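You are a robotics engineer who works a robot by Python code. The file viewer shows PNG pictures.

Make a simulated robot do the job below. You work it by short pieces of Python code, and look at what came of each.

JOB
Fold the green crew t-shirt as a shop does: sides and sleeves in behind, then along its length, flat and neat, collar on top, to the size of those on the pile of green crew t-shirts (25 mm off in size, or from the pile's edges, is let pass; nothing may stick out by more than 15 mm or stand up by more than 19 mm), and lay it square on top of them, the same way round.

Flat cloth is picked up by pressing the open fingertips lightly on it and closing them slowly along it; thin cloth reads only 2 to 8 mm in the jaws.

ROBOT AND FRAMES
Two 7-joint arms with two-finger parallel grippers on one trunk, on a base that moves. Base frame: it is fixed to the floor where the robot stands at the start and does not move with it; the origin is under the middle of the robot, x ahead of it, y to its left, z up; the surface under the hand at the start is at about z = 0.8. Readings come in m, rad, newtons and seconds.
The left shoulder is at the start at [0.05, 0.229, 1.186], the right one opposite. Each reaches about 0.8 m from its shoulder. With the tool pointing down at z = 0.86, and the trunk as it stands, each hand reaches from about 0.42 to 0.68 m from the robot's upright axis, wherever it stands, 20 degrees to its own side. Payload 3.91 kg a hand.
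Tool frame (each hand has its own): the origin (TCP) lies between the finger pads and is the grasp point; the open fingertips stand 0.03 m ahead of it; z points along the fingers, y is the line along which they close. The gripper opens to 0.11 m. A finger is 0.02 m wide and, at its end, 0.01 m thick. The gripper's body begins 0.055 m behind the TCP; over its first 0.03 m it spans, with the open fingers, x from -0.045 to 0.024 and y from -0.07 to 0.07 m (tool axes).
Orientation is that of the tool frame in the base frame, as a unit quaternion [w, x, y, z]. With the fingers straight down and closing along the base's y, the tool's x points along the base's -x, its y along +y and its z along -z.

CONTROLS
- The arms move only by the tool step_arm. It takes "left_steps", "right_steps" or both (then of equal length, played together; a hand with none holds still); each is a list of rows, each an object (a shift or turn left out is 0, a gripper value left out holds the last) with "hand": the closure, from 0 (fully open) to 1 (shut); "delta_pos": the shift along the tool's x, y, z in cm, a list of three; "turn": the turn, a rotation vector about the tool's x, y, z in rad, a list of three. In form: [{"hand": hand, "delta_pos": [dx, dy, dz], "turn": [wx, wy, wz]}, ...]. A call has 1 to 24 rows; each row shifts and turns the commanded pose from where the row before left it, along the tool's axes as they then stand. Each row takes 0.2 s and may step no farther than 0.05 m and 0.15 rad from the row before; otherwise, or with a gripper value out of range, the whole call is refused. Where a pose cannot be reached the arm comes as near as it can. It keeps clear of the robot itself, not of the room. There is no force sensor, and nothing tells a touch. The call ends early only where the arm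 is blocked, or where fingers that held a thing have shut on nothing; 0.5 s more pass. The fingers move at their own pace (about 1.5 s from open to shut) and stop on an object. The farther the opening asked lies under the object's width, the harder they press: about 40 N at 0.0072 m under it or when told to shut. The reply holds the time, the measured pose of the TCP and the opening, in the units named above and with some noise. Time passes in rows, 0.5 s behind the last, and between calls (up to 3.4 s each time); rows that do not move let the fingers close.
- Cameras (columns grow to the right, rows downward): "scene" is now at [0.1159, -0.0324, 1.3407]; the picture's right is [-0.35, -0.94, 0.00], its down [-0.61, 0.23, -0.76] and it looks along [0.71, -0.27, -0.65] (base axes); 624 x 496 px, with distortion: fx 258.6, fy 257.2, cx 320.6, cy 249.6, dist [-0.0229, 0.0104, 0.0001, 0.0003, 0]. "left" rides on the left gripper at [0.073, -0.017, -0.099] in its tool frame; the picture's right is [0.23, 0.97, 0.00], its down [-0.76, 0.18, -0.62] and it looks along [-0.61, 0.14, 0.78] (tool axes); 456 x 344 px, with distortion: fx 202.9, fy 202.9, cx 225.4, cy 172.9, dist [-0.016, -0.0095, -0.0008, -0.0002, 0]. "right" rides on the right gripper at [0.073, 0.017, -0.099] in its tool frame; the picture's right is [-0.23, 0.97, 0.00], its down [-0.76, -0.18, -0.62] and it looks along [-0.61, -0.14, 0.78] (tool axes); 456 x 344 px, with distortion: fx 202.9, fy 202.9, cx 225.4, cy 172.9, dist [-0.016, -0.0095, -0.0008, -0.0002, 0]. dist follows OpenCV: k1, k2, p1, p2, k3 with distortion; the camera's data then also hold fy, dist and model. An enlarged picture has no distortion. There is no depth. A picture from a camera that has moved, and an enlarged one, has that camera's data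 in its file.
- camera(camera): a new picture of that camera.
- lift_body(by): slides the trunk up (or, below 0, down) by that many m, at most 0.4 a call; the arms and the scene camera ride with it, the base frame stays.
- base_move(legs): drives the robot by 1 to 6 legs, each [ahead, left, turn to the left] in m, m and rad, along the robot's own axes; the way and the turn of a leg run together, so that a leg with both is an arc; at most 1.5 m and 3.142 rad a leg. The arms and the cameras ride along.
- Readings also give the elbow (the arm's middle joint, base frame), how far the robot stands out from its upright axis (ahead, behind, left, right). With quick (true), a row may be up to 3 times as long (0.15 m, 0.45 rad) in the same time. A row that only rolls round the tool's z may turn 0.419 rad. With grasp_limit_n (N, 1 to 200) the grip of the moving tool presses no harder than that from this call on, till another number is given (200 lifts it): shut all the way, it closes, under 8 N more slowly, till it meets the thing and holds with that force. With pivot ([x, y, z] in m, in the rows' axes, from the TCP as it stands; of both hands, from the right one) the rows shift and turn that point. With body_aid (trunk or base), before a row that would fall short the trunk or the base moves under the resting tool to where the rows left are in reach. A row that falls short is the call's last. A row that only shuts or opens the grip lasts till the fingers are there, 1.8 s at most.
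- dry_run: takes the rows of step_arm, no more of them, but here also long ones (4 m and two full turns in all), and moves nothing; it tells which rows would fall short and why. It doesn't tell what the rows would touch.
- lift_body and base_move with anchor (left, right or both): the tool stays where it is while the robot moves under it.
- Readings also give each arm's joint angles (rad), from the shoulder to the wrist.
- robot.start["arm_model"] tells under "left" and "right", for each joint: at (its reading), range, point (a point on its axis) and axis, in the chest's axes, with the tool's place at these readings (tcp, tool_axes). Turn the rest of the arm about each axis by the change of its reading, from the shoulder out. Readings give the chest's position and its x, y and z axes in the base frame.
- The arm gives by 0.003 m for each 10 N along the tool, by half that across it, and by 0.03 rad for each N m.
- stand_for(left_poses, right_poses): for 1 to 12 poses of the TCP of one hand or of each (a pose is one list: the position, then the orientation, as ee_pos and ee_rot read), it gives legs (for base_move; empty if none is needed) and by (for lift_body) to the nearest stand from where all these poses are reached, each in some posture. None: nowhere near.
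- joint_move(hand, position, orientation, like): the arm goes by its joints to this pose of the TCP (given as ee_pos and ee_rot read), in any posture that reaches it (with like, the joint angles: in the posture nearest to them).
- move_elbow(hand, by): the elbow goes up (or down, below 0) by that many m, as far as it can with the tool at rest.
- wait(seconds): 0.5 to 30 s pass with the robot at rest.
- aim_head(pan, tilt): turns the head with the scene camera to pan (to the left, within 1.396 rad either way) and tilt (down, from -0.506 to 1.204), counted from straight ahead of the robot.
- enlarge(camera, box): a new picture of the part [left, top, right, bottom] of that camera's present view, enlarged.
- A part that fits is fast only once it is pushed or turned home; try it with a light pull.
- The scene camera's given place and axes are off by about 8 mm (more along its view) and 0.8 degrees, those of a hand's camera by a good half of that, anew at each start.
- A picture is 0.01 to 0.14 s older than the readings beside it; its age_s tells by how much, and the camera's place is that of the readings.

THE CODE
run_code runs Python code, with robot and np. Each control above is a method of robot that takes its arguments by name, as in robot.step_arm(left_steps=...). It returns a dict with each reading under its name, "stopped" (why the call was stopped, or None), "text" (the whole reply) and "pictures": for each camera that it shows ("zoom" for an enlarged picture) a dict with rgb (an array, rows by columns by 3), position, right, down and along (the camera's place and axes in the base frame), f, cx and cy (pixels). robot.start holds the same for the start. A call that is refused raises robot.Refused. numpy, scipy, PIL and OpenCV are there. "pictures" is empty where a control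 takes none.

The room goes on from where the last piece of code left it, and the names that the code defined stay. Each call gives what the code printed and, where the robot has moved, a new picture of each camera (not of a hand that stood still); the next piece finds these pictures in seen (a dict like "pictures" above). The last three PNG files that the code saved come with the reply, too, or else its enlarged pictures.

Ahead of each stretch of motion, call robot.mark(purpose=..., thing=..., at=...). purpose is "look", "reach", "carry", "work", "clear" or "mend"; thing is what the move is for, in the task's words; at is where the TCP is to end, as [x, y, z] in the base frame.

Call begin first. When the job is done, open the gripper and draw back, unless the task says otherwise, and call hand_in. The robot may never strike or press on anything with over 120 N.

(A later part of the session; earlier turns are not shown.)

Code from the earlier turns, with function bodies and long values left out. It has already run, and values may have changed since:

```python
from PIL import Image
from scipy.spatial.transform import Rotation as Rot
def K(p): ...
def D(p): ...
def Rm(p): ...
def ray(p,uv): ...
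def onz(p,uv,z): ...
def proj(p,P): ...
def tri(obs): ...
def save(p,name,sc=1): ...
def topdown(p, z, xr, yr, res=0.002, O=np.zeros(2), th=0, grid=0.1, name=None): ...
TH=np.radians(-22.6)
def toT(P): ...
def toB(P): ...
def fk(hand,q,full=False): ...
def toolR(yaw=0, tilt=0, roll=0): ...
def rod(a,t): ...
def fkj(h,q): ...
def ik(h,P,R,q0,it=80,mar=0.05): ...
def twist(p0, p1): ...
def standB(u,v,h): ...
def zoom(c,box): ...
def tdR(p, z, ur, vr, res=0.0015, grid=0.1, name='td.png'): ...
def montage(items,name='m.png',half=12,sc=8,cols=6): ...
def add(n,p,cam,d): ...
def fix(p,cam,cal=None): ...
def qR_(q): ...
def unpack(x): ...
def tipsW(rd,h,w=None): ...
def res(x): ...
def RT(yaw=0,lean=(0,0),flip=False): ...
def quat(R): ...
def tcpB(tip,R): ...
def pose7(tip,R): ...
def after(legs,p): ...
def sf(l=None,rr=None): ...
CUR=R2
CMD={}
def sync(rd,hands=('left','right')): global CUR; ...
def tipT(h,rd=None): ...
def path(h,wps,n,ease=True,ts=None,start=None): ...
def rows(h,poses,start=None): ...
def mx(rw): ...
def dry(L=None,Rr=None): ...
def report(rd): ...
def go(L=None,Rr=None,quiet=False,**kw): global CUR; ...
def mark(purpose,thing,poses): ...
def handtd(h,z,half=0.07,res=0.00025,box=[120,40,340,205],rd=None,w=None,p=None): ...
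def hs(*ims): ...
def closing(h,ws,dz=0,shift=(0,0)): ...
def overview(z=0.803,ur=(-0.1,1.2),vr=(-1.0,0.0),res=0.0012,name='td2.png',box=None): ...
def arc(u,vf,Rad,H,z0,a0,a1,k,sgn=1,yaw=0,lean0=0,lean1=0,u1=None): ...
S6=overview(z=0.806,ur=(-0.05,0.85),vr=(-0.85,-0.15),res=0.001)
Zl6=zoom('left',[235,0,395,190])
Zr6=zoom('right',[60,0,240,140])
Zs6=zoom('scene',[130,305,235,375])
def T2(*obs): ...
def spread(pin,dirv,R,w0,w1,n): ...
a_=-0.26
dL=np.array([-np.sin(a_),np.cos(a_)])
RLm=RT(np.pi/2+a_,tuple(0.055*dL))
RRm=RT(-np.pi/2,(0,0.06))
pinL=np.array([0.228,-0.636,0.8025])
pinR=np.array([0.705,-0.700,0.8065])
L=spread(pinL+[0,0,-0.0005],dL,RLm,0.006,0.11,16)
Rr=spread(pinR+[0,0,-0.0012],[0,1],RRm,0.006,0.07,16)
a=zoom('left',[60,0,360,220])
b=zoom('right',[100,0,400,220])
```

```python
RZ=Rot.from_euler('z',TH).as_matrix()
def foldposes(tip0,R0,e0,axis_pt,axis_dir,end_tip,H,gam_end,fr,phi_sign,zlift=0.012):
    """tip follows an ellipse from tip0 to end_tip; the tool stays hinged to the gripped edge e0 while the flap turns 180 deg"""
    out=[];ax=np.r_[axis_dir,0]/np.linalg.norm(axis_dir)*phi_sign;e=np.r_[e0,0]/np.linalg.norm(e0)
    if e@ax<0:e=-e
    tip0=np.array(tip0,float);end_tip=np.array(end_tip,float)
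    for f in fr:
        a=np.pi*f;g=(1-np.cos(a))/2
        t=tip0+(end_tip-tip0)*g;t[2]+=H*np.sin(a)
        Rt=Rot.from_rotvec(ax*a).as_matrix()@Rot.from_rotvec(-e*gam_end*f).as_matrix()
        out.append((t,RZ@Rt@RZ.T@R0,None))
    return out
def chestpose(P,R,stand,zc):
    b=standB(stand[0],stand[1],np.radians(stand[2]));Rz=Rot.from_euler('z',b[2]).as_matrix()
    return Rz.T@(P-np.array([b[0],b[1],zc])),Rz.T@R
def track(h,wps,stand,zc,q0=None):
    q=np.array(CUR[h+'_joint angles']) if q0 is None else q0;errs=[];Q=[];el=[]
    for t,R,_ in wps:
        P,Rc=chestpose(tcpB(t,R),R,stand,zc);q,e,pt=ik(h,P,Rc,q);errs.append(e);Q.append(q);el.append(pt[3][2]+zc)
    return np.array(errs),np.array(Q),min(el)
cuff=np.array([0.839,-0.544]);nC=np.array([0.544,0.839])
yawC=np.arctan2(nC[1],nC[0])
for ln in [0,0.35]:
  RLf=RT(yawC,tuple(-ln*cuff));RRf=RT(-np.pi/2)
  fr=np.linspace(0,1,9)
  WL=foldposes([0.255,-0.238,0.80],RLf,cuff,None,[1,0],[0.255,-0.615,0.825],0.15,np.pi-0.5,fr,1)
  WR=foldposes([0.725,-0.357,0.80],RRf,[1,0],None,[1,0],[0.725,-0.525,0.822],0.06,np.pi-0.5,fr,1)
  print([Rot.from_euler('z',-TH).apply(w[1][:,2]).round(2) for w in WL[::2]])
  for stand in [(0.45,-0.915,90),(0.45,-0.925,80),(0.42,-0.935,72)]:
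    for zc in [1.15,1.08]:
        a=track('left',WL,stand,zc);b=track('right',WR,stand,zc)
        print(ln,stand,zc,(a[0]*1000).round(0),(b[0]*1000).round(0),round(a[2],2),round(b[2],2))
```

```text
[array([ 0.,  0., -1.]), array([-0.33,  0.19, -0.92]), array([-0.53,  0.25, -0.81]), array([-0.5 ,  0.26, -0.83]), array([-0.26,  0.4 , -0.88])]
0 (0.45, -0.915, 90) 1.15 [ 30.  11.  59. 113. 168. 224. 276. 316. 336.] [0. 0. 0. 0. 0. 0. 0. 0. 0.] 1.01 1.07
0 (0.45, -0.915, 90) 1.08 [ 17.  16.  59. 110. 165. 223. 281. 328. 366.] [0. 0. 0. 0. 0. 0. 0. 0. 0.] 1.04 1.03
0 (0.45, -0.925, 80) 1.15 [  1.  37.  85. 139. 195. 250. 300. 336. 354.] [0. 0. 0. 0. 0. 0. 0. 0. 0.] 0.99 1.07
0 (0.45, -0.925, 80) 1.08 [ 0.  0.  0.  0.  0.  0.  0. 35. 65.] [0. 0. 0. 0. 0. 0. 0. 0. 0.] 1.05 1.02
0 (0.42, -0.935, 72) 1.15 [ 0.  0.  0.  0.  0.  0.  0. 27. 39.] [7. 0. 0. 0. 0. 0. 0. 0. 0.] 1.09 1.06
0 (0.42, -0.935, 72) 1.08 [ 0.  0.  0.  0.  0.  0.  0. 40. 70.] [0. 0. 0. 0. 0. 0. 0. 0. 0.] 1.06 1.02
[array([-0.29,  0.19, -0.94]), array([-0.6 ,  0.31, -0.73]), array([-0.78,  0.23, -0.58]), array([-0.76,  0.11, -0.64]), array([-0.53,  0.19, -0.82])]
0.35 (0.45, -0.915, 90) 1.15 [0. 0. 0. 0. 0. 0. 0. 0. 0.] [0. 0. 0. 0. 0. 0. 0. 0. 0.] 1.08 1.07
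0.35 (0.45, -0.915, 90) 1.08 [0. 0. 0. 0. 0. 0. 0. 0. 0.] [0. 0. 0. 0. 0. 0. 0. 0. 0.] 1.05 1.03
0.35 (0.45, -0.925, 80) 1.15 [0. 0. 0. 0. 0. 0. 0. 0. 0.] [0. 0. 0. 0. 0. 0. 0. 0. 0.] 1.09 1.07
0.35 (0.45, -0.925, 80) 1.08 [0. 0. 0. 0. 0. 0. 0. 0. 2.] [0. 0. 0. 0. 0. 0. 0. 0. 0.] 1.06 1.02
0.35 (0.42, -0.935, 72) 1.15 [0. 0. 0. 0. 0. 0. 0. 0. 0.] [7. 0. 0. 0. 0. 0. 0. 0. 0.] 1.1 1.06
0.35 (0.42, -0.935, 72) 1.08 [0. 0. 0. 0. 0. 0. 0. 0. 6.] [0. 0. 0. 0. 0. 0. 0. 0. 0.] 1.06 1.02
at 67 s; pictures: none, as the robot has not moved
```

```python
for ln in [0.1,0.2]:
  RLf=RT(yawC,tuple(-ln*cuff))
  WL=foldposes([0.255,-0.232,0.80],RLf,cuff,None,[1,0],[0.255,-0.615,0.825],0.15,np.pi-0.5,fr,1)
  for stand in [(0.45,-0.915,90),(0.45,-0.915,84),(0.45,-0.92,80)]:
    for zc in [1.14,1.10]:
        a=track('left',WL,stand,zc);b=track('right',WR,stand,zc)
        print(ln,stand,zc,(a[0]*1000).round(0),(b[0]*1000).round(0),a[1][0].round(2))
RLf=RT(yawC,tuple(-0.2*cuff))
print(sf([pose7(w[0],w[1]) for w in WL[::2]],[pose7(w[0],w[1]) for w in WR[::2]]))
tl=tipT('left');tr=tipT('right')
L=path('left',[(tl+[0,0,0.03],None,None),([0.25,-0.40,0.92],RLf,0.036)],10)
Rr=path('right',[(tr+[0,0,0.03],None,None),([0.722,-0.49,0.92],RRf,0.036)],10)
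dry(L,Rr)
mark('reach','far sleeve and hem of the green crew t-shirt',L)
o=go(L,Rr)
S7=overview(z=0.806,ur=(-0.05,0.85),vr=(-0.85,-0.15),res=0.001)
```

```text
0.1 (0.45, -0.915, 90) 1.14 [ 22.  14.  59. 108. 160. 214. 265. 303. 323.] [0. 0. 0. 0. 0. 0. 0. 0. 0.] [ 1.37 -0.08 -1.65  0.08 -1.59  1.31 -2.05]
0.1 (0.45, -0.915, 90) 1.1 [ 15.  17.  60. 108. 160. 216. 269. 311. 336.] [0. 0. 0. 0. 0. 0. 0. 0. 0.] [ 1.44 -0.11 -1.62  0.08 -1.62  1.37 -2.08]
0.1 (0.45, -0.915, 84) 1.14 [ 0.  0.  0.  0.  0.  0.  0.  2. 19.] [0. 0. 0. 0. 0. 0. 0. 0. 0.] [ 1.38  0.13 -1.63  0.2  -1.62  1.33 -1.94]
0.1 (0.45, -0.915, 84) 1.1 [ 0.  0.  0.  0.  0.  0.  0. 10. 35.] [0. 0. 0. 0. 0. 0. 0. 0. 0.] [ 1.45  0.24 -1.64  0.43 -1.63  1.4  -1.83]
0.1 (0.45, -0.92, 80) 1.14 [ 0.  0.  0.  0.  0.  0.  0. 11. 27.] [0. 0. 0. 0. 0. 0. 0. 0. 0.] [ 1.39  0.35 -1.65  0.51 -1.63  1.33 -1.79]
0.1 (0.45, -0.92, 80) 1.1 [ 0.  0.  0.  0.  0.  0.  0. 19. 44.] [0. 0. 0. 0. 0. 0. 0. 0. 0.] [ 1.46  0.4  -1.65  0.61 -1.63  1.4  -1.75]
0.2 (0.45, -0.915, 90) 1.14 [ 13.  20.  61. 106. 154. 206. 253. 288. 306.] [0. 0. 0. 0. 0. 0. 0. 0. 0.] [ 1.37 -0.12 -1.65  0.08 -1.7   1.26 -1.99]
0.2 (0.45, -0.915, 90) 1.1 [  7.  23.  62. 107. 155. 209. 260. 297. 319.] [0. 0. 0. 0. 0. 0. 0. 0. 0.] [ 1.44 -0.05 -1.65  0.13 -1.71  1.34 -1.93]
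0.2 (0.45, -0.915, 84) 1.14 [0. 0. 0. 0. 0. 0. 0. 0. 2.] [0. 0. 0. 0. 0. 0. 0. 0. 0.] [ 1.39  0.23 -1.68  0.48 -1.72  1.31 -1.74]
0.2 (0.45, -0.915, 84) 1.1 [ 0.  0.  0.  0.  0.  0.  0.  0. 18.] [0. 0. 0. 0. 0. 0. 0. 0. 0.] [ 1.46  0.29 -1.67  0.59 -1.72  1.38 -1.7 ]
0.2 (0.45, -0.92, 80) 1.14 [ 0.  0.  0.  0.  0.  0.  0.  0. 10.] [0. 0. 0. 0. 0. 0. 0. 0. 0.] [ 1.39  0.39 -1.69  0.64 -1.73  1.31 -1.66]
0.2 (0.45, -0.92, 80) 1.1 [ 0.  0.  0.  0.  0.  0.  0.  2. 27.] [0. 0. 0. 0. 0. 0. 0. 0. 0.] [ 1.46  0.43 -1.68  0.73 -1.72  1.38 -1.63]
(None, None, None)
{'left_steps': (np.float64(3.37), np.float64(0.054)), 'right_steps': (np.float64(3.3), np.float64(0.009))}
every row is in reach
stopped: None t 70.0 base [ 0.4823 -1.011  89.8652] chest z 1.1864
left tip [ 0.2503 -0.3997  0.9204] err mm [0.3 0.3 0.4] rot err [-0.002  0.002  0.005] w 0.0364 q [1.513, 0.478, -1.641, 1.108, -1.772, 1.478, -1.496] elb [ 0.13 -0.67  1.17]
right tip [ 0.7218 -0.4905  0.9201] err mm [-0.2 -0.5  0.1] rot err [ 0.002 -0.002  0.002] w 0.0356 q [1.325, 0.75, -1.351, 1.506, -1.752, 1.611, -0.841] elb [ 0.91 -0.73  1.13]
at 70 s; pictures: scene, right, left, td2.png
```

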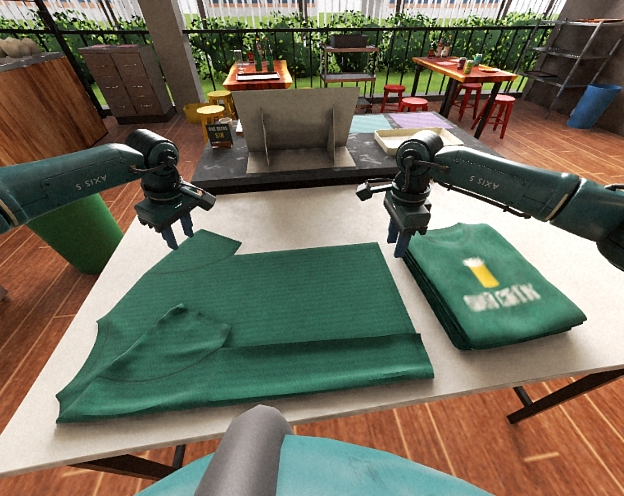

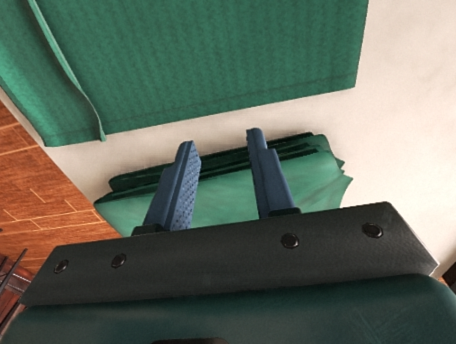

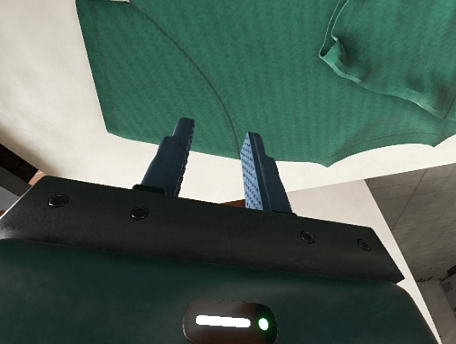

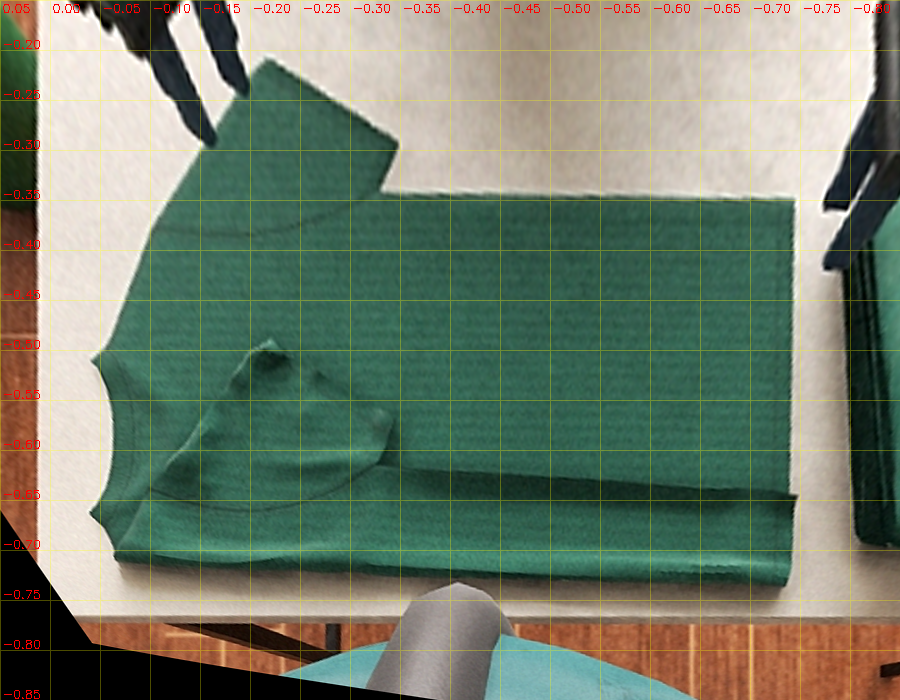

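```python
def drive(stands,anchor=None):
    p=np.array(CUR['robot x, y, heading']);legs=[]
    for u,v,h in stands:
        q=standB(u,v,np.radians(h));legs.append(twist(p,q));p=q
    o=robot.base_move(legs=legs,**({'anchor':anchor} if anchor else {}));sync(o);report(o);return o
robot.mark(purpose='reach',thing='far sleeve and hem of the green crew t-shirt',at=[float(x) for x in toB([0.255,-0.236,0.845])])
o=drive([(0.455,-0.92,83)])
o=robot.lift_body(by=-0.045);sync(o);report(o)
```

```text
stopped: None t 71.4 base [ 0.4571 -0.917  83.1043] chest z 1.1862
left tip [ 0.2964 -0.2862  0.9198] err mm [0. 0. 0.] rot err [0. 0. 0.] w 0.0364 q [1.513, 0.483, -1.641, 1.115, -1.773, 1.478, -1.491] elb [ 0.14 -0.54  1.17]
right tip [ 0.754  -0.4316  0.9195] err mm [0. 0. 0.] rot err [0. 0. 0.] w 0.0356 q [1.325, 0.752, -1.351, 1.51, -1.754, 1.609, -0.838] elb [ 0.91 -0.69  1.13]
stopped: None t 72.6 base [ 0.4569 -0.9165 83.1043] chest z 1.143
left tip [ 0.2963 -0.2864  0.8757] err mm [0. 0. 0.] rot err [0. 0. 0.] w 0.0364 q [1.508, 0.483, -1.634, 1.115, -1.78, 1.478, -1.491] elb [ 0.14 -0.54  1.12]
right tip [ 0.7541 -0.4313  0.8751] err mm [0. 0. 0.] rot err [0. 0. 0.] w 0.0356 q [1.318, 0.752, -1.346, 1.51, -1.758, 1.609, -0.84] elb [ 0.91 -0.69  1.09]
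at 73 s; pictures: scene, right, left
```

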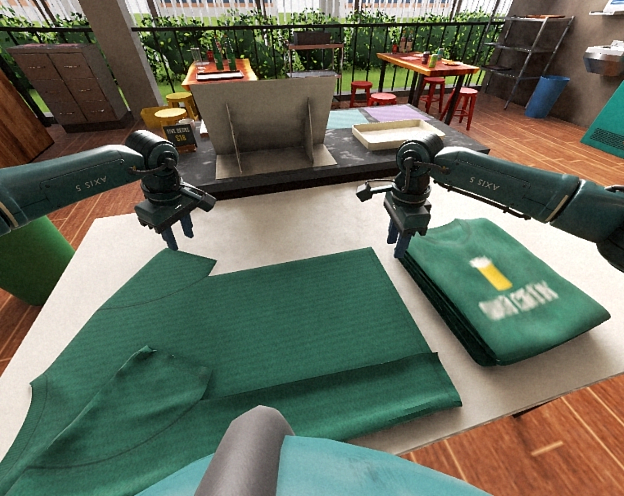

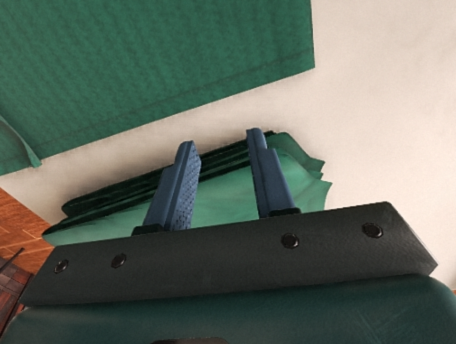

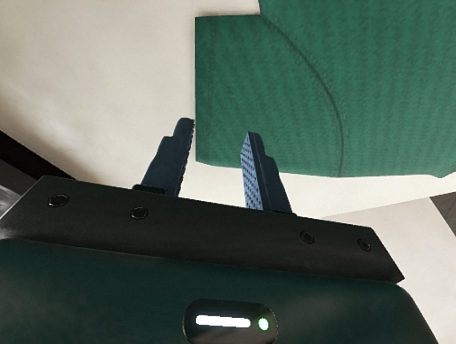

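```python
print('cuff',toT(onz(fix(seen['left'],'left'),[[195,17],[196,161]],0.803)))
print('hem',toT(onz(fix(seen['right'],'right'),[[315,68],[311,2]],0.805)))
Image.fromarray(hs(handtd('left',0.803,half=0.12,res=0.0004,box=[100,0,360,200]),handtd('right',0.805,half=0.12,res=0.0004,box=[100,0,360,200]))).save('td.png')
```

```text
cuff [[ 0.3566 -0.2938  0.803 ]
 [ 0.2228 -0.2078  0.803 ]]
hem [[ 0.7436 -0.3419  0.805 ]
 [ 0.6958 -0.3406  0.805 ]]
at 73 s; pictures: td.png
```

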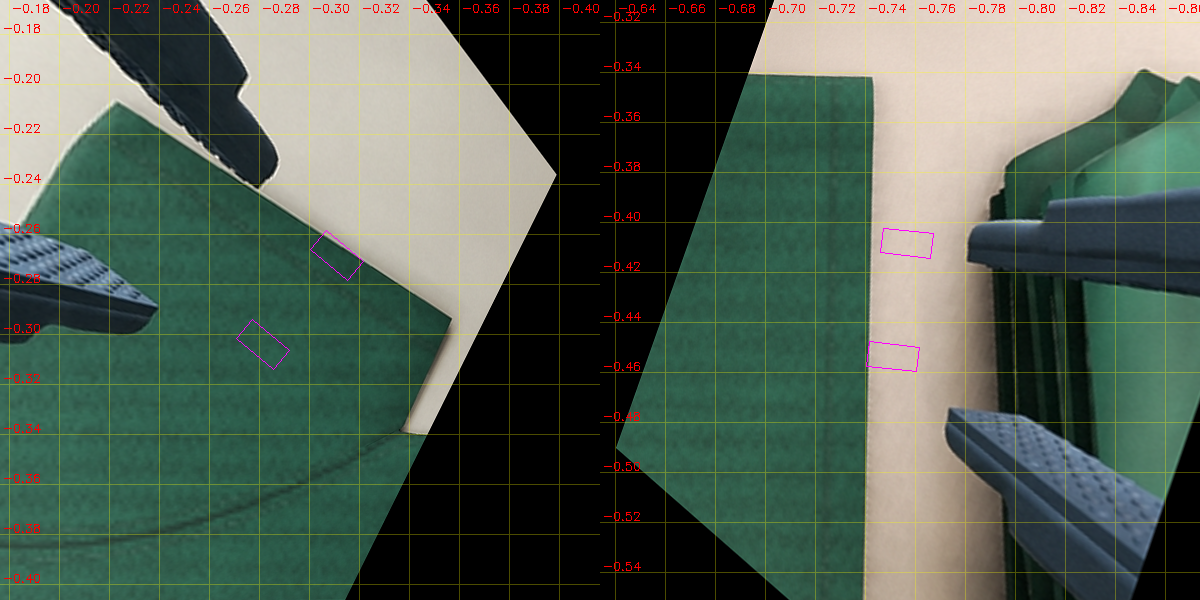

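```python
RLf=RT(yawC,tuple(-0.17*cuff));RRf=RT(-np.pi/2)
gL=np.array([0.2607,-0.232])-nC*0.0045
L=path('left',[(np.r_[gL,0.825],RLf,0.034),(np.r_[gL,0.8015],None,None)],9)
Rr=path('right',[([0.725,-0.3465,0.828],RRf,0.034),([0.725,-0.3465,0.8035],None,None)],9)
o=dry(L,Rr)
if 'every row' in o['text']:
    mark('reach','far sleeve and hem of the green crew t-shirt',L)
    o=go(L,Rr)
    a=zoom('left',[140,80,320,200]);b=zoom('right',[140,80,320,200])
    Image.fromarray(hs(a['rgb'],b['rgb'])).save('z.png')
```

```text
{'left_steps': (np.float64(1.56), np.float64(0.023)), 'right_steps': (np.float64(1.99), np.float64(0.021))}
every row is in reach
stopped: None t 74.7 base [ 0.4569 -0.9165 83.1043] chest z 1.1432
left tip [ 0.2582 -0.2362  0.8041] err mm [-0.  -0.4  2.6] rot err [ 0.001 -0.    -0.001] w 0.0333 q [1.375, 0.271, -1.616, 0.506, -1.747, 1.325, -1.745] elb [ 0.2  -0.54  1.08]
right tip [ 0.725  -0.3465  0.8055] err mm [ 0. -0.  2.] rot err [-0.006 -0.001 -0.   ] w 0.0356 q [1.285, 0.403, -1.4, 0.932, -1.819, 1.456, -1.171] elb [ 0.82 -0.63  1.06]
at 75 s; pictures: scene, right, left, z.png
```

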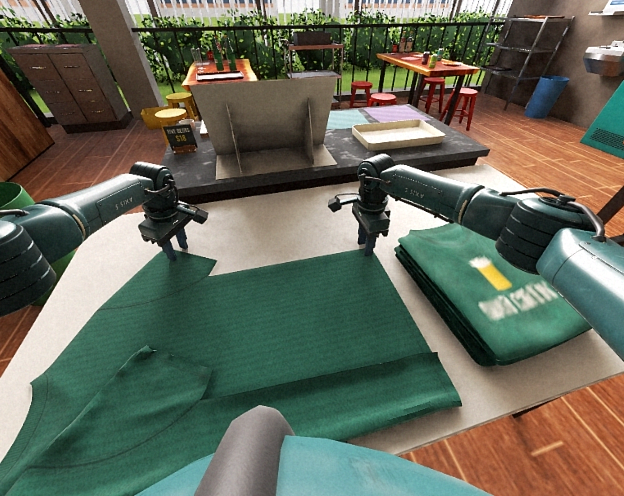

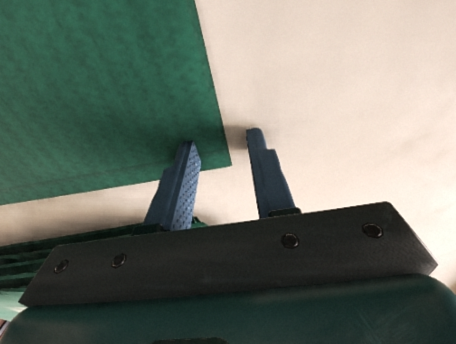

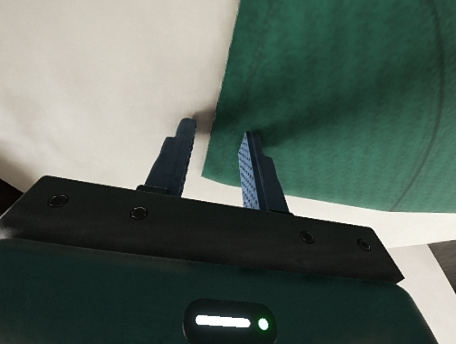

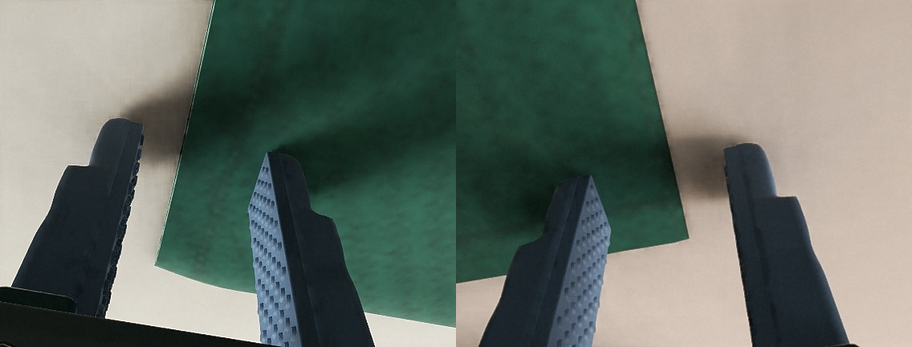

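```python
ws=[0.030,0.026,0.022,0.018,0.014,0.010,0,0]
L=closing('left',ws,shift=tuple(-nC*0.014));Rr=closing('right',ws,shift=(0,-0.015))
mark('reach','pinch far sleeve and hem of the green crew t-shirt',L)
o=go(L,Rr)
a=zoom('left',[140,60,320,200]);b=zoom('right',[140,60,320,200])
Image.fromarray(hs(a['rgb'],b['rgb'])).save('z.png')
a=zoom('scene',[140,225,230,290]);b=zoom('scene',[310,220,400,285])
Image.fromarray(hs(a['rgb'],b['rgb'])).save('z2.png')
```

```text
stopped: None t 77.0 base [ 0.457  -0.9165 83.1043] chest z 1.1429
left tip [ 0.2504 -0.2477  0.8037] err mm [-0.2 -0.1  2.2] rot err [ 0.005 -0.006  0.003] w 0.0031 q [1.379, 0.372, -1.628, 0.693, -1.766, 1.33, -1.658] elb [ 0.17 -0.54  1.08]
right tip [ 0.7247 -0.3605  0.8056] err mm [-0.3  1.   2.1] rot err [-0.006 -0.001  0.002] w 0.0 q [1.272, 0.457, -1.403, 1.044, -1.822, 1.463, -1.114] elb [ 0.84 -0.64  1.06]
at 77 s; pictures: scene, right, left, z.png, z2.png
```

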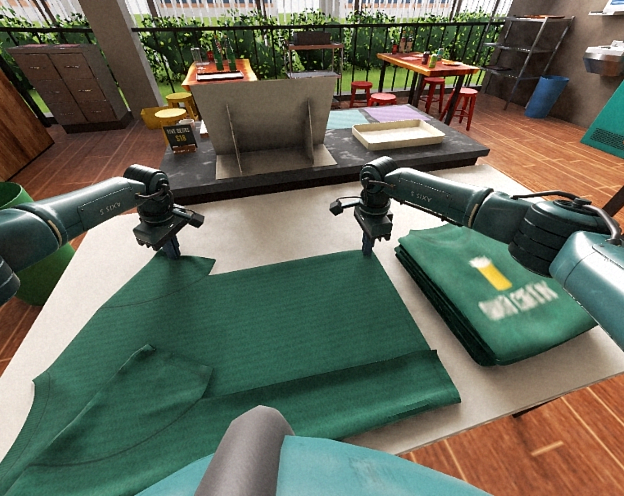

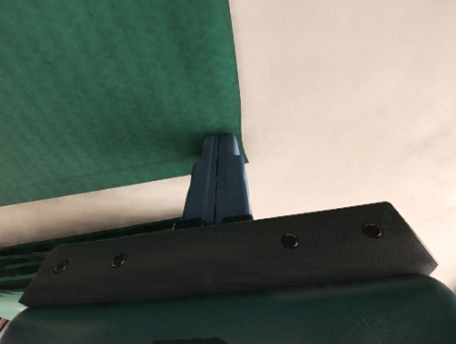

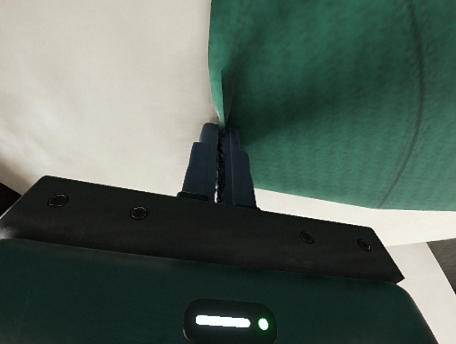

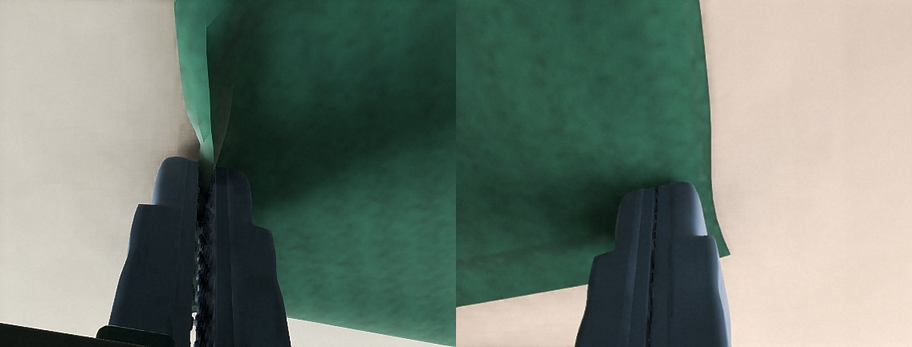

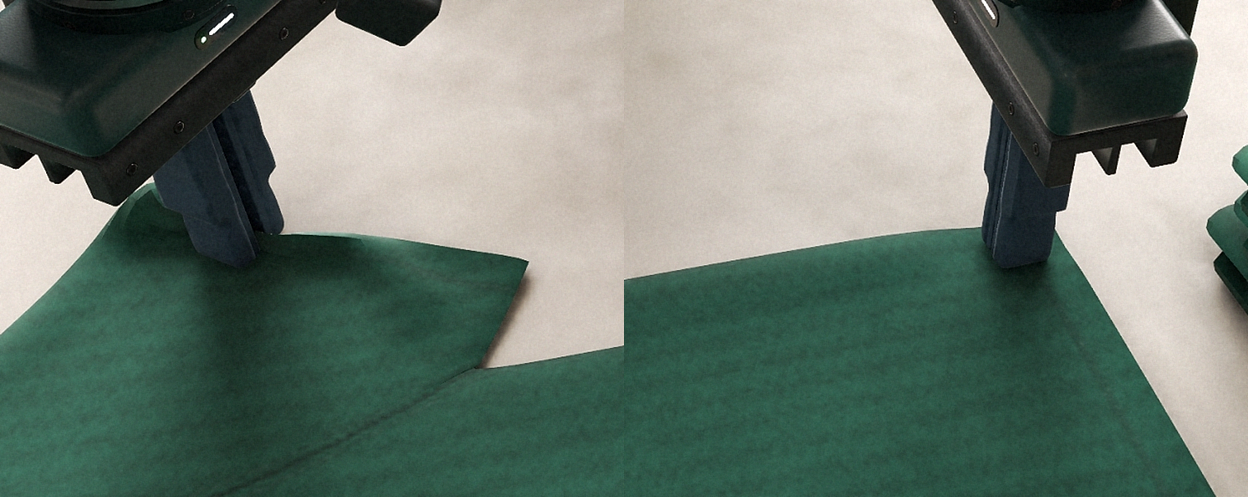

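```python
e=toT(onz(fix(seen['right'],'right'),[[248,163],[240,100],[228,2]],0.805));print(e)
ve=e[1,1]
RRf=RT(-np.pi/2,(0,-0.05))
t=tipT('right');vt=ve-0.031+0.019
Rr=path('right',[([t[0],t[1],0.813],None,None)],2)
Rr+=path('right',[([0.725,vt,0.814],RRf,0.038)],4,start=Rr[-1],ease=False)
Rr+=path('right',[([0.725,vt,0.8015],None,None)],3,start=Rr[-1])
mark('mend','far hem of the green crew t-shirt',Rr)
o=go(None,Rr)
b=zoom('right',[140,60,320,200])
```

```text
[[ 0.7423 -0.3441  0.805 ]
 [ 0.6935 -0.3416  0.805 ]
 [ 0.6454 -0.3387  0.805 ]]
stopped: None t 79.1 base [ 0.457  -0.9165 83.1043] chest z 1.1431
left tip [ 0.2506 -0.2476  0.8037] err mm [-0.  -0.1  2.2] rot err [ 0.005 -0.006  0.003] w 0.0031 q [1.379, 0.368, -1.63, 0.689, -1.766, 1.33, -1.66] elb [ 0.17 -0.54  1.09]
right tip [ 0.725  -0.3536  0.8047] err mm [ 0.  -0.   3.2] rot err [-0.003  0.003  0.004] w 0.0375 q [1.288, 0.386, -1.401, 0.892, -1.791, 1.497, -1.192] elb [ 0.82 -0.63  1.06]
at 79 s; pictures: scene, right, 116_zoom.png
```

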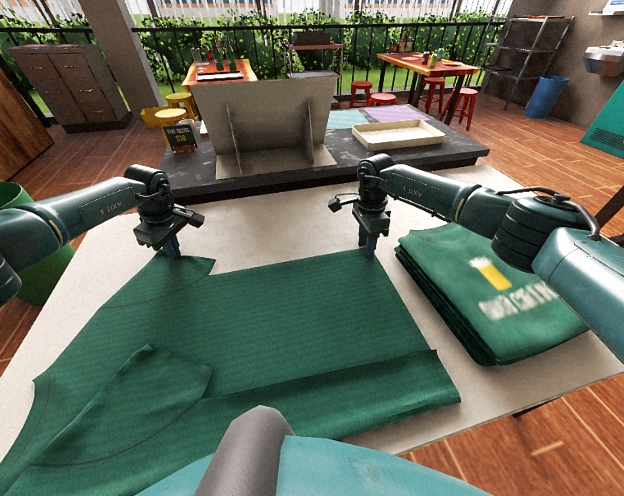

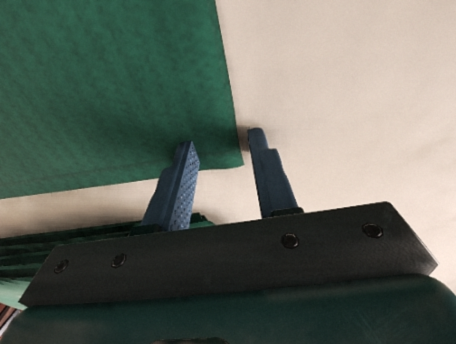

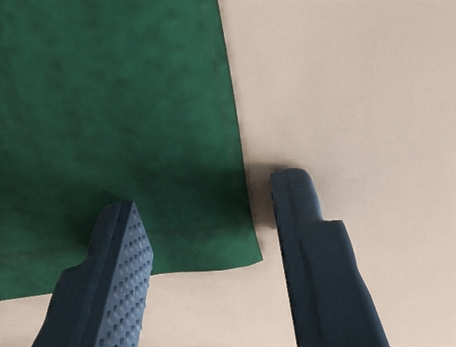

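```python
def closing2(h,ws,dirv,wend=0.004,frac=1.0,dz=0):
    """close while the finger on the dirv side stays still (the arm leads by a row, as it lags the fingers)"""
    t0=tipT(h);R=CMD[h][1];w0=CMD[h][2];out=[];W=[w0]+list(ws);WA=list(ws)+[ws[-1]]
    for w,wa in zip(W,WA):
        d=frac*(w0-max(0.5*(w+wa),wend))/2
        out.append([tcpB(t0+[dirv[0]*d,dirv[1]*d,dz*d/((w0-wend)/2)],R),R,float(w)])
    return out[1:]
Rr=closing2('right',[0.0345,0.031,0.0275,0.024,0.0205,0.017,0.0135,0.010,0,0],(0,-1))
mark('mend','far hem of the green crew t-shirt',Rr)
o=go(None,Rr)
b=zoom('right',[140,60,320,200]);c=zoom('scene',[310,220,400,285])
```

```text
stopped: None t 81.8 base [ 0.457  -0.9165 83.1043] chest z 1.1429
left tip [ 0.2506 -0.2476  0.8037] err mm [-0.  -0.1  2.2] rot err [ 0.005 -0.006  0.003] w 0.0031 q [1.379, 0.368, -1.628, 0.689, -1.766, 1.33, -1.658] elb [ 0.17 -0.54  1.09]
right tip [ 0.7246 -0.3696  0.8051] err mm [-0.4  1.   3.6] rot err [-0.005  0.001  0.   ] w 0.0045 q [1.274, 0.45, -1.405, 1.025, -1.796, 1.503, -1.127] elb [ 0.84 -0.64  1.06]
at 82 s; pictures: scene, right, 119_zoom.png, 120_zoom.png
```

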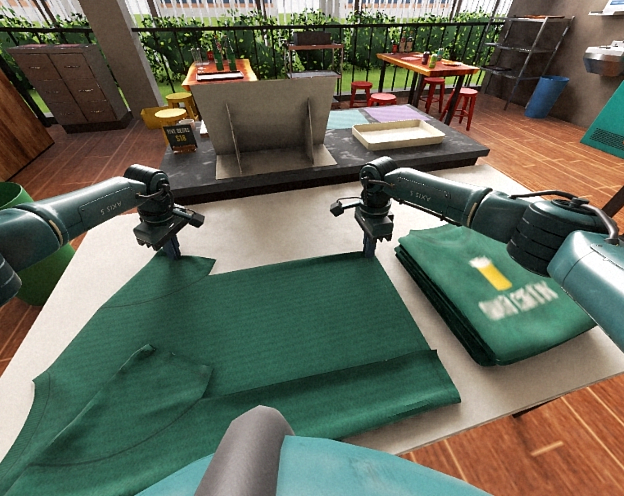

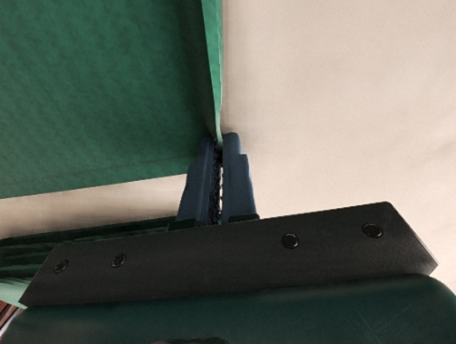

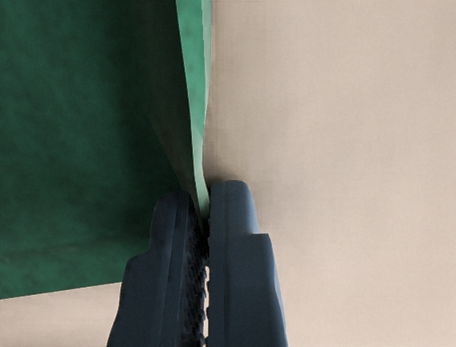

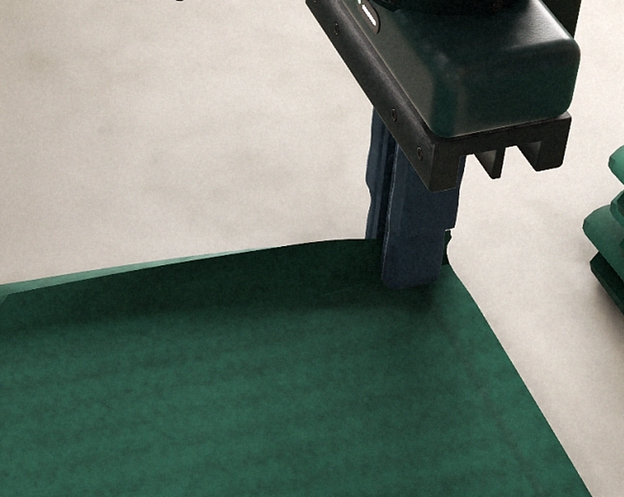

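```python
tl=tipT('left',CUR);tr=tipT('right',CUR)
fr=np.linspace(0,1,11)
def mkW(tilt):
    WL=foldposes(tl,RT(yawC),cuff,None,[1,0],[tl[0]-0.004,-0.578,0.838],0.145,np.pi-tilt,fr,1)
    WR=foldposes(tr,RT(-np.pi/2),[1,0],None,[1,0],[tr[0]-0.002,-0.511,0.832],0.055,np.pi-tilt,fr,1)
    return WL,WR
WL,WR=mkW(0.9)
print([Rot.from_euler('z',-TH).apply(w[1][:,2]).round(2) for w in WL[::2]])
st0=after([],CUR['robot x, y, heading'])
a=track('left',WL[1:6],st0,1.143);b=track('right',WR[1:6],st0,1.143);print((a[0]*1000).round(0),(b[0]*1000).round(0))
for stand in [(0.48,-1.03,90),(0.48,-1.08,90),(0.48,-1.12,90)]:
    a2=track('left',WL[5:],stand,1.143,a[1][-1]);b2=track('right',WR[5:],stand,1.143,b[1][-1]);print(stand,(a2[0]*1000).round(0),(b2[0]*1000).round(0),a2[1][-1].round(2),b2[1][-1].round(2),a2[2],b2[2])
def lowest(t,R):
    pts=np.array([[x,y,z] for x in(-0.045,0.024) for y in (-0.07,0.07) for z in(-0.055,-0.085)]+[[x,y,z] for x in(0.055,0.10) for y in (-0.04,0.04) for z in(-0.09,-0.13)])
    return (tcpB(t,R)+pts@R.T)[:,2].min()
print([round(lowest(w[0],w[1]),3) for w in WL],[round(lowest(w[0],w[1]),3) for w in WR])
```

```text
[array([ 0.,  0., -1.]), array([-0.24,  0.24, -0.94]), array([-0.43,  0.39, -0.82]), array([-0.53,  0.47, -0.71]), array([-0.53,  0.53, -0.66]), array([-0.43,  0.66, -0.62])]
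[0. 0. 0. 0. 0.] [0. 0. 0. 0. 0.]
(0.48, -1.03, 90) [0. 0. 0. 0. 0. 0.] [ 0.  0.  0.  0.  0. 24.] [ 1.3   0.74 -1.91  2.17 -2.8   1.78  0.59] [ 0.93  1.06 -1.36  2.06 -2.81  1.03 -0.27] 1.0722364998948246 1.045210793094799
(0.48, -1.08, 90) [0. 0. 0. 0. 0. 0.] [ 0.  0.  0.  0.  0. 11.] [ 1.32  0.7  -1.87  2.01 -2.76  1.67  0.5 ] [ 1.17  0.96 -1.62  1.89 -2.81  0.94 -0.17] 1.076341118749762 1.053169522284777
(0.48, -1.12, 90) [0. 0. 0. 0. 0. 0.] [0. 0. 0. 0. 0. 1.] [ 1.34  0.66 -1.84  1.86 -2.73  1.58  0.44] [ 1.22  0.88 -1.67  1.74 -2.81  0.87 -0.15] 1.0788033124785004 1.0514833945761501
[np.float64(0.889), np.float64(0.926), np.float64(0.958), np.float64(0.981), np.float64(0.989), np.float64(0.987), np.float64(0.978), np.float64(0.954), np.float64(0.921), np.float64(0.881), np.float64(0.836)] [np.float64(0.89), np.float64(0.901), np.float64(0.911), np.float64(0.918), np.float64(0.922), np.float64(0.92), np.float64(0.912), np.float64(0.898), np.float64(0.88), np.float64(0.856), np.float64(0.83)]
at 82 s; pictures: none, as the robot has not moved
```

```python
WL,WR=mkW(0.85)
L=path('left',WL[1:6],13);Rr=path('right',WR[1:6],13)
o=dry(L,Rr)
if 'every row' in o['text']:
    mark('work','fold far side and sleeve of the green crew t-shirt in',L)
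    o=go(L,Rr)
```

```text
{'left_steps': (np.float64(2.58), np.float64(0.085)), 'right_steps': (np.float64(1.17), np.float64(0.05))}
every row is in reach
stopped: None t 84.9 base [ 0.457  -0.9165 83.1043] chest z 1.1409
left tip [ 0.2483 -0.4127  0.9656] err mm [-0.3  0.1 -0.3] rot err [ 0.006 -0.002  0.005] w 0.0028 q [1.768, 0.726, -1.827, 2.018, -2.039, 1.845, -0.347] elb [ 0.07 -0.58  1.18]
right tip [ 0.7233 -0.4401  0.8729] err mm [-0.3  0.2 -0.7] rot err [-0.     0.     0.003] w 0.0036 q [1.227, 0.93, -1.372, 1.96, -2.126, 1.309, -0.635] elb [ 0.94 -0.74  1.08]
at 85 s; pictures: scene, right, left
```

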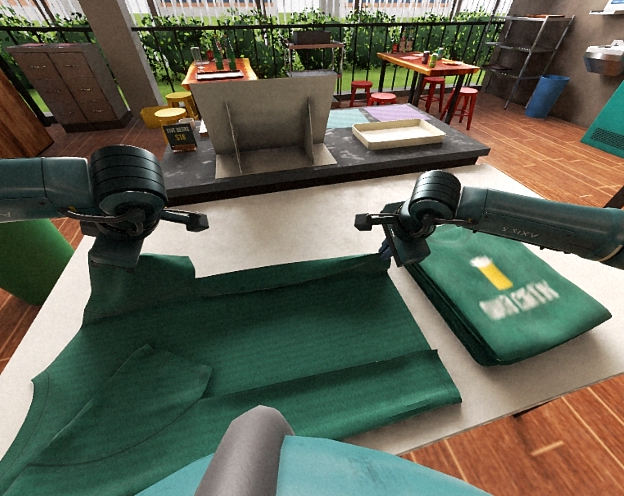

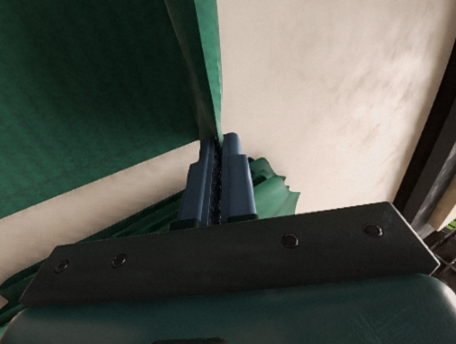

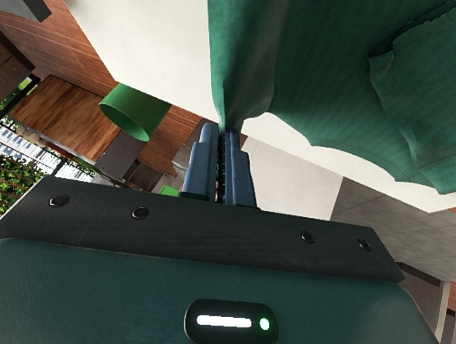

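```python
robot.mark(purpose='work',thing='fold far side and sleeve of the green crew t-shirt in',at=[float(x) for x in CMD['left'][0]])
o=drive([(0.48,-1.105,90)],anchor='both')
L=path('left',WL[6:],13);Rr=path('right',WR[6:],13)
o=dry(L,Rr)
if 'every row' in o['text']:
    mark('work','fold far side and sleeve of the green crew t-shirt in',L)
    o=go(L,Rr)
    S8=overview(z=0.808,ur=(-0.05,0.85),vr=(-0.85,-0.25),res=0.001,box=[40,170,480,400])
```

```text
stopped: None t 89.5 base [ 0.4769 -1.1085 90.0944] chest z 1.1409
left tip [ 0.2486 -0.415   0.9653] err mm [0. 0. 0.] rot err [0. 0. 0.] w 0.0028 q [1.66, 0.25, -1.803, 0.934, -2.082, 1.461, -0.951] elb [ 0.19 -0.75  1.16]
right tip [ 0.7242 -0.4422  0.8725] err mm [0. 0. 0.] rot err [0. 0. 0.] w 0.0036 q [1.312, 0.6, -1.333, 1.173, -2.03, 1.208, -0.986] elb [ 0.86 -0.8   1.08]
{'left_steps': (np.float64(2.41), np.float64(0.087)), 'right_steps': (np.float64(1.05), np.float64(0.043))}
every row is in reach
stopped: None t 92.9 base [ 0.4769 -1.1085 90.0944] chest z 1.1409
left tip [ 0.2471 -0.5784  0.8378] err mm [ 0.4 -0.4 -0.2] rot err [ 0.001 -0.001  0.001] w 0.0028 q [1.4, 0.66, -1.89, 1.901, -2.646, 1.569, 0.468] elb [ 0.07 -0.81  1.09]
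right tip [ 0.7226 -0.5111  0.832 ] err mm [-0.  -0.1 -0. ] rot err [ 0.    -0.004  0.002] w 0.0036 q [1.014, 0.899, -1.37, 1.773, -2.747, 0.948, -0.37] elb [ 0.94 -0.88  1.03]
at 93 s; pictures: scene, right, left, td2.png
```

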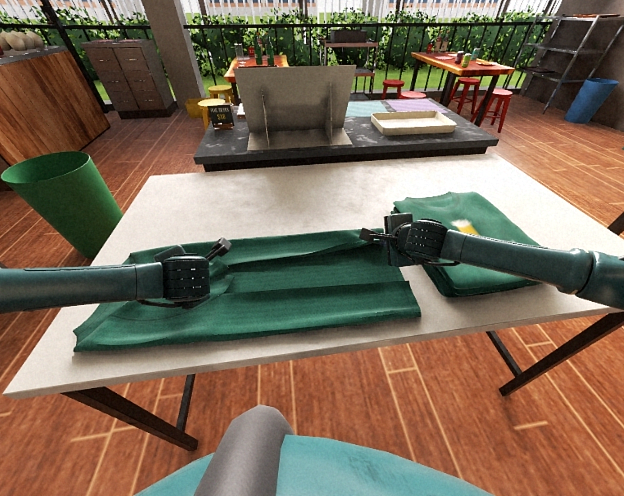

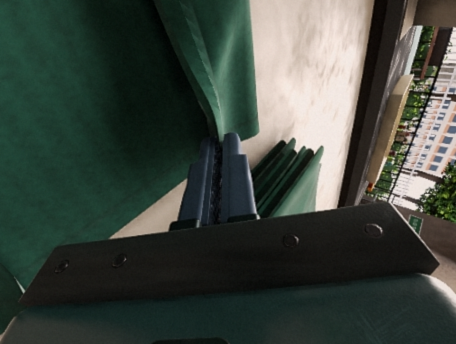

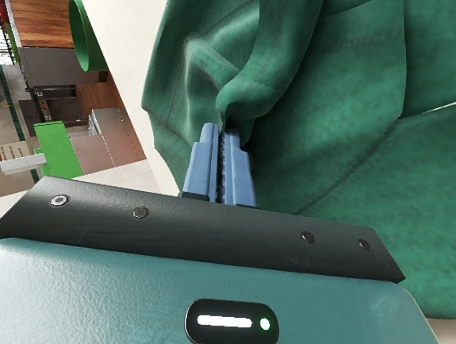

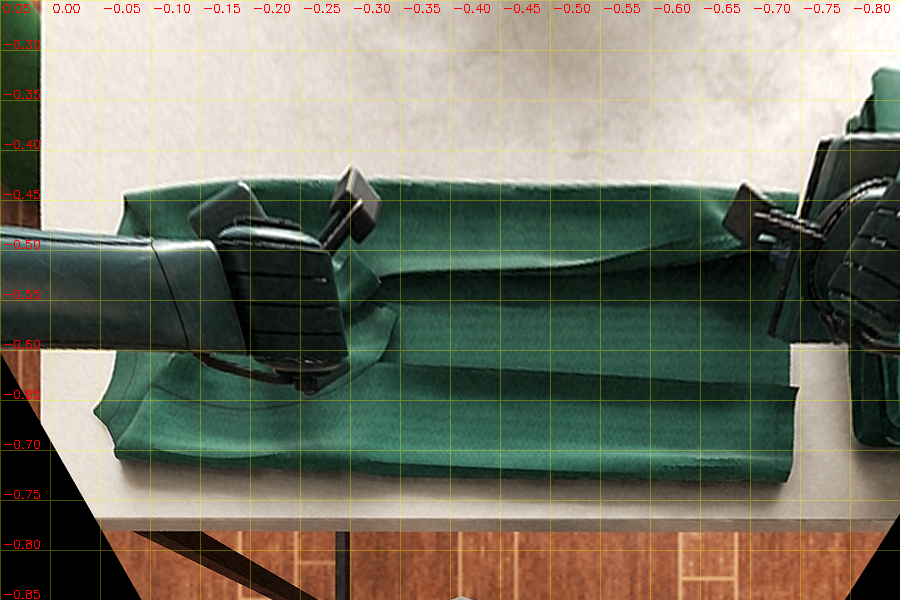

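```python
a=zoom('scene',[190,215,420,320]);b=zoom('left',[120,0,420,220]);c=zoom('right',[120,0,340,170])
```

```text
at 93 s; pictures: 130_zoom.png, 131_zoom.png, 132_zoom.png
```

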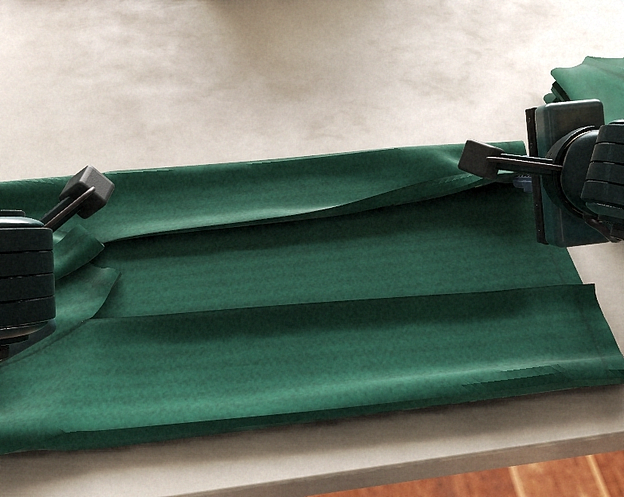

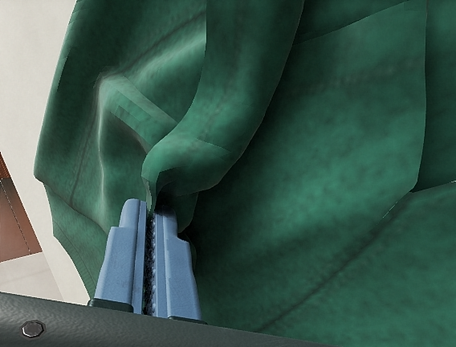

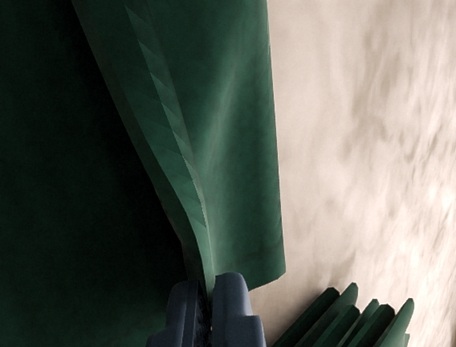

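```python
L=path('left',[([0.249,-0.608,0.836],None,None)],5)
Rr=path('right',[([0.7226,-0.514,0.829],None,None)],5)
mark('work','fold far side and sleeve of the green crew t-shirt in',L)
o=go(L,Rr)
b=zoom('left',[120,0,420,220])
Image.fromarray(b['rgb']).save('z.png')
S8=overview(z=0.808,ur=(-0.05,0.85),vr=(-0.85,-0.25),res=0.001,box=[40,170,480,400])
```

```text
stopped: None t 94.4 base [ 0.4769 -1.1085 90.0944] chest z 1.1409
left tip [ 0.2484 -0.6081  0.8357] err mm [-0.6 -0.1 -0.3] rot err [ 0.001 -0.001  0.001] w 0.0028 q [1.381, 0.684, -1.902, 2.004, -2.672, 1.635, 0.518] elb [ 0.07 -0.81  1.09]
right tip [ 0.7229 -0.514   0.8295] err mm [0.3 0.  0.5] rot err [-0.    -0.005 -0.001] w 0.0036 q [1.005, 0.904, -1.372, 1.78, -2.758, 0.946, -0.363] elb [ 0.94 -0.88  1.03]
at 95 s; pictures: scene, left, z.png, td2.png
```

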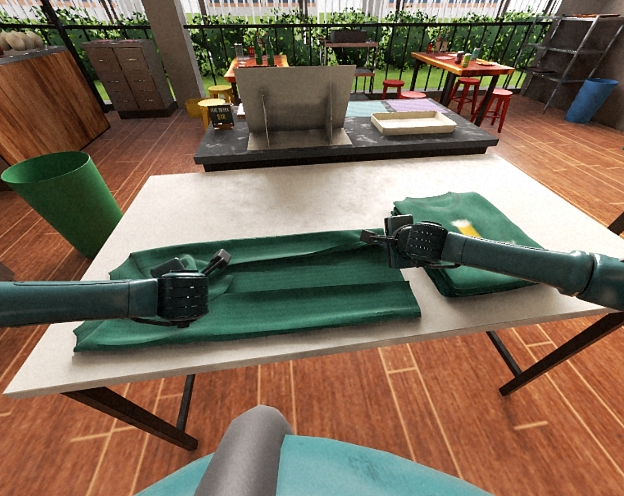

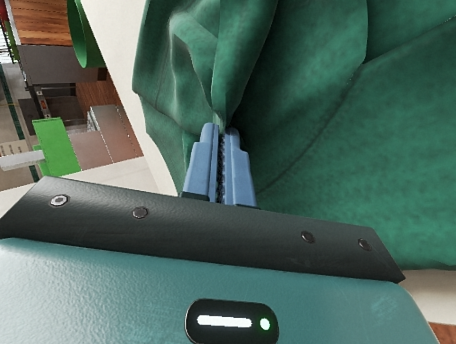

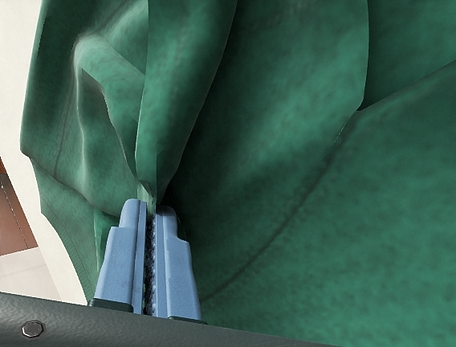

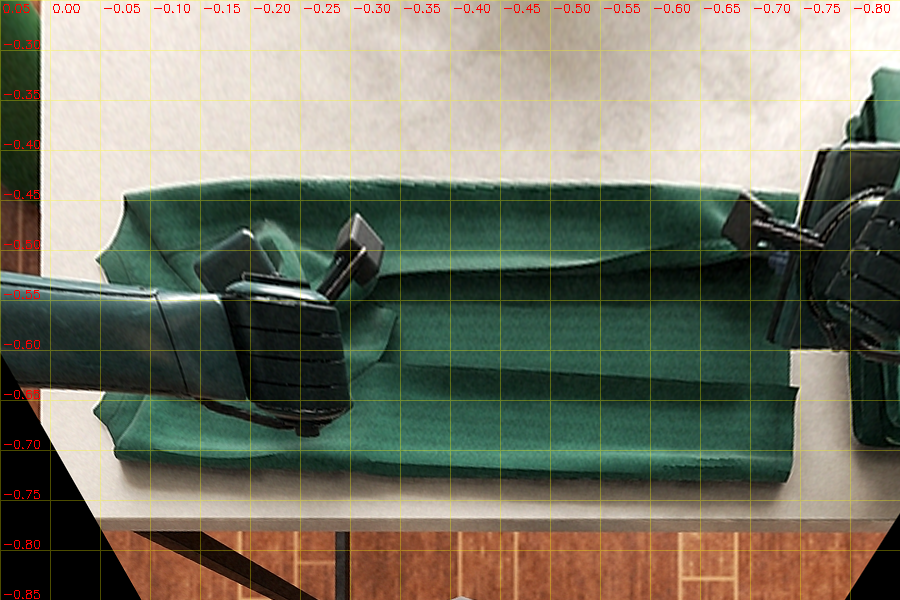

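```python
L=path('left',[([0.252,-0.623,0.835],None,None)],4)
mark('work','fold far side and sleeve of the green crew t-shirt in',L)
o=go(L,None)
b=zoom('left',[120,0,420,220])
Image.fromarray(b['rgb']).save('z.png')
S8=overview(z=0.808,ur=(-0.05,0.85),vr=(-0.85,-0.25),res=0.001,box=[40,170,480,400])
```

```text
stopped: None t 96.0 base [ 0.4769 -1.1085 90.0944] chest z 1.1409
left tip [ 0.2525 -0.6233  0.8349] err mm [ 0.5 -0.3 -0.1] rot err [-0.001 -0.003  0.002] w 0.0028 q [1.368, 0.684, -1.908, 2.049, -2.683, 1.676, 0.548] elb [ 0.07 -0.81  1.08]
right tip [ 0.723  -0.514   0.8293] err mm [0.4 0.  0.3] rot err [ 0.    -0.004  0.002] w 0.0036 q [1.005, 0.904, -1.372, 1.78, -2.758, 0.946, -0.363] elb [ 0.94 -0.88  1.03]
at 96 s; pictures: scene, left, z.png, td2.png
```

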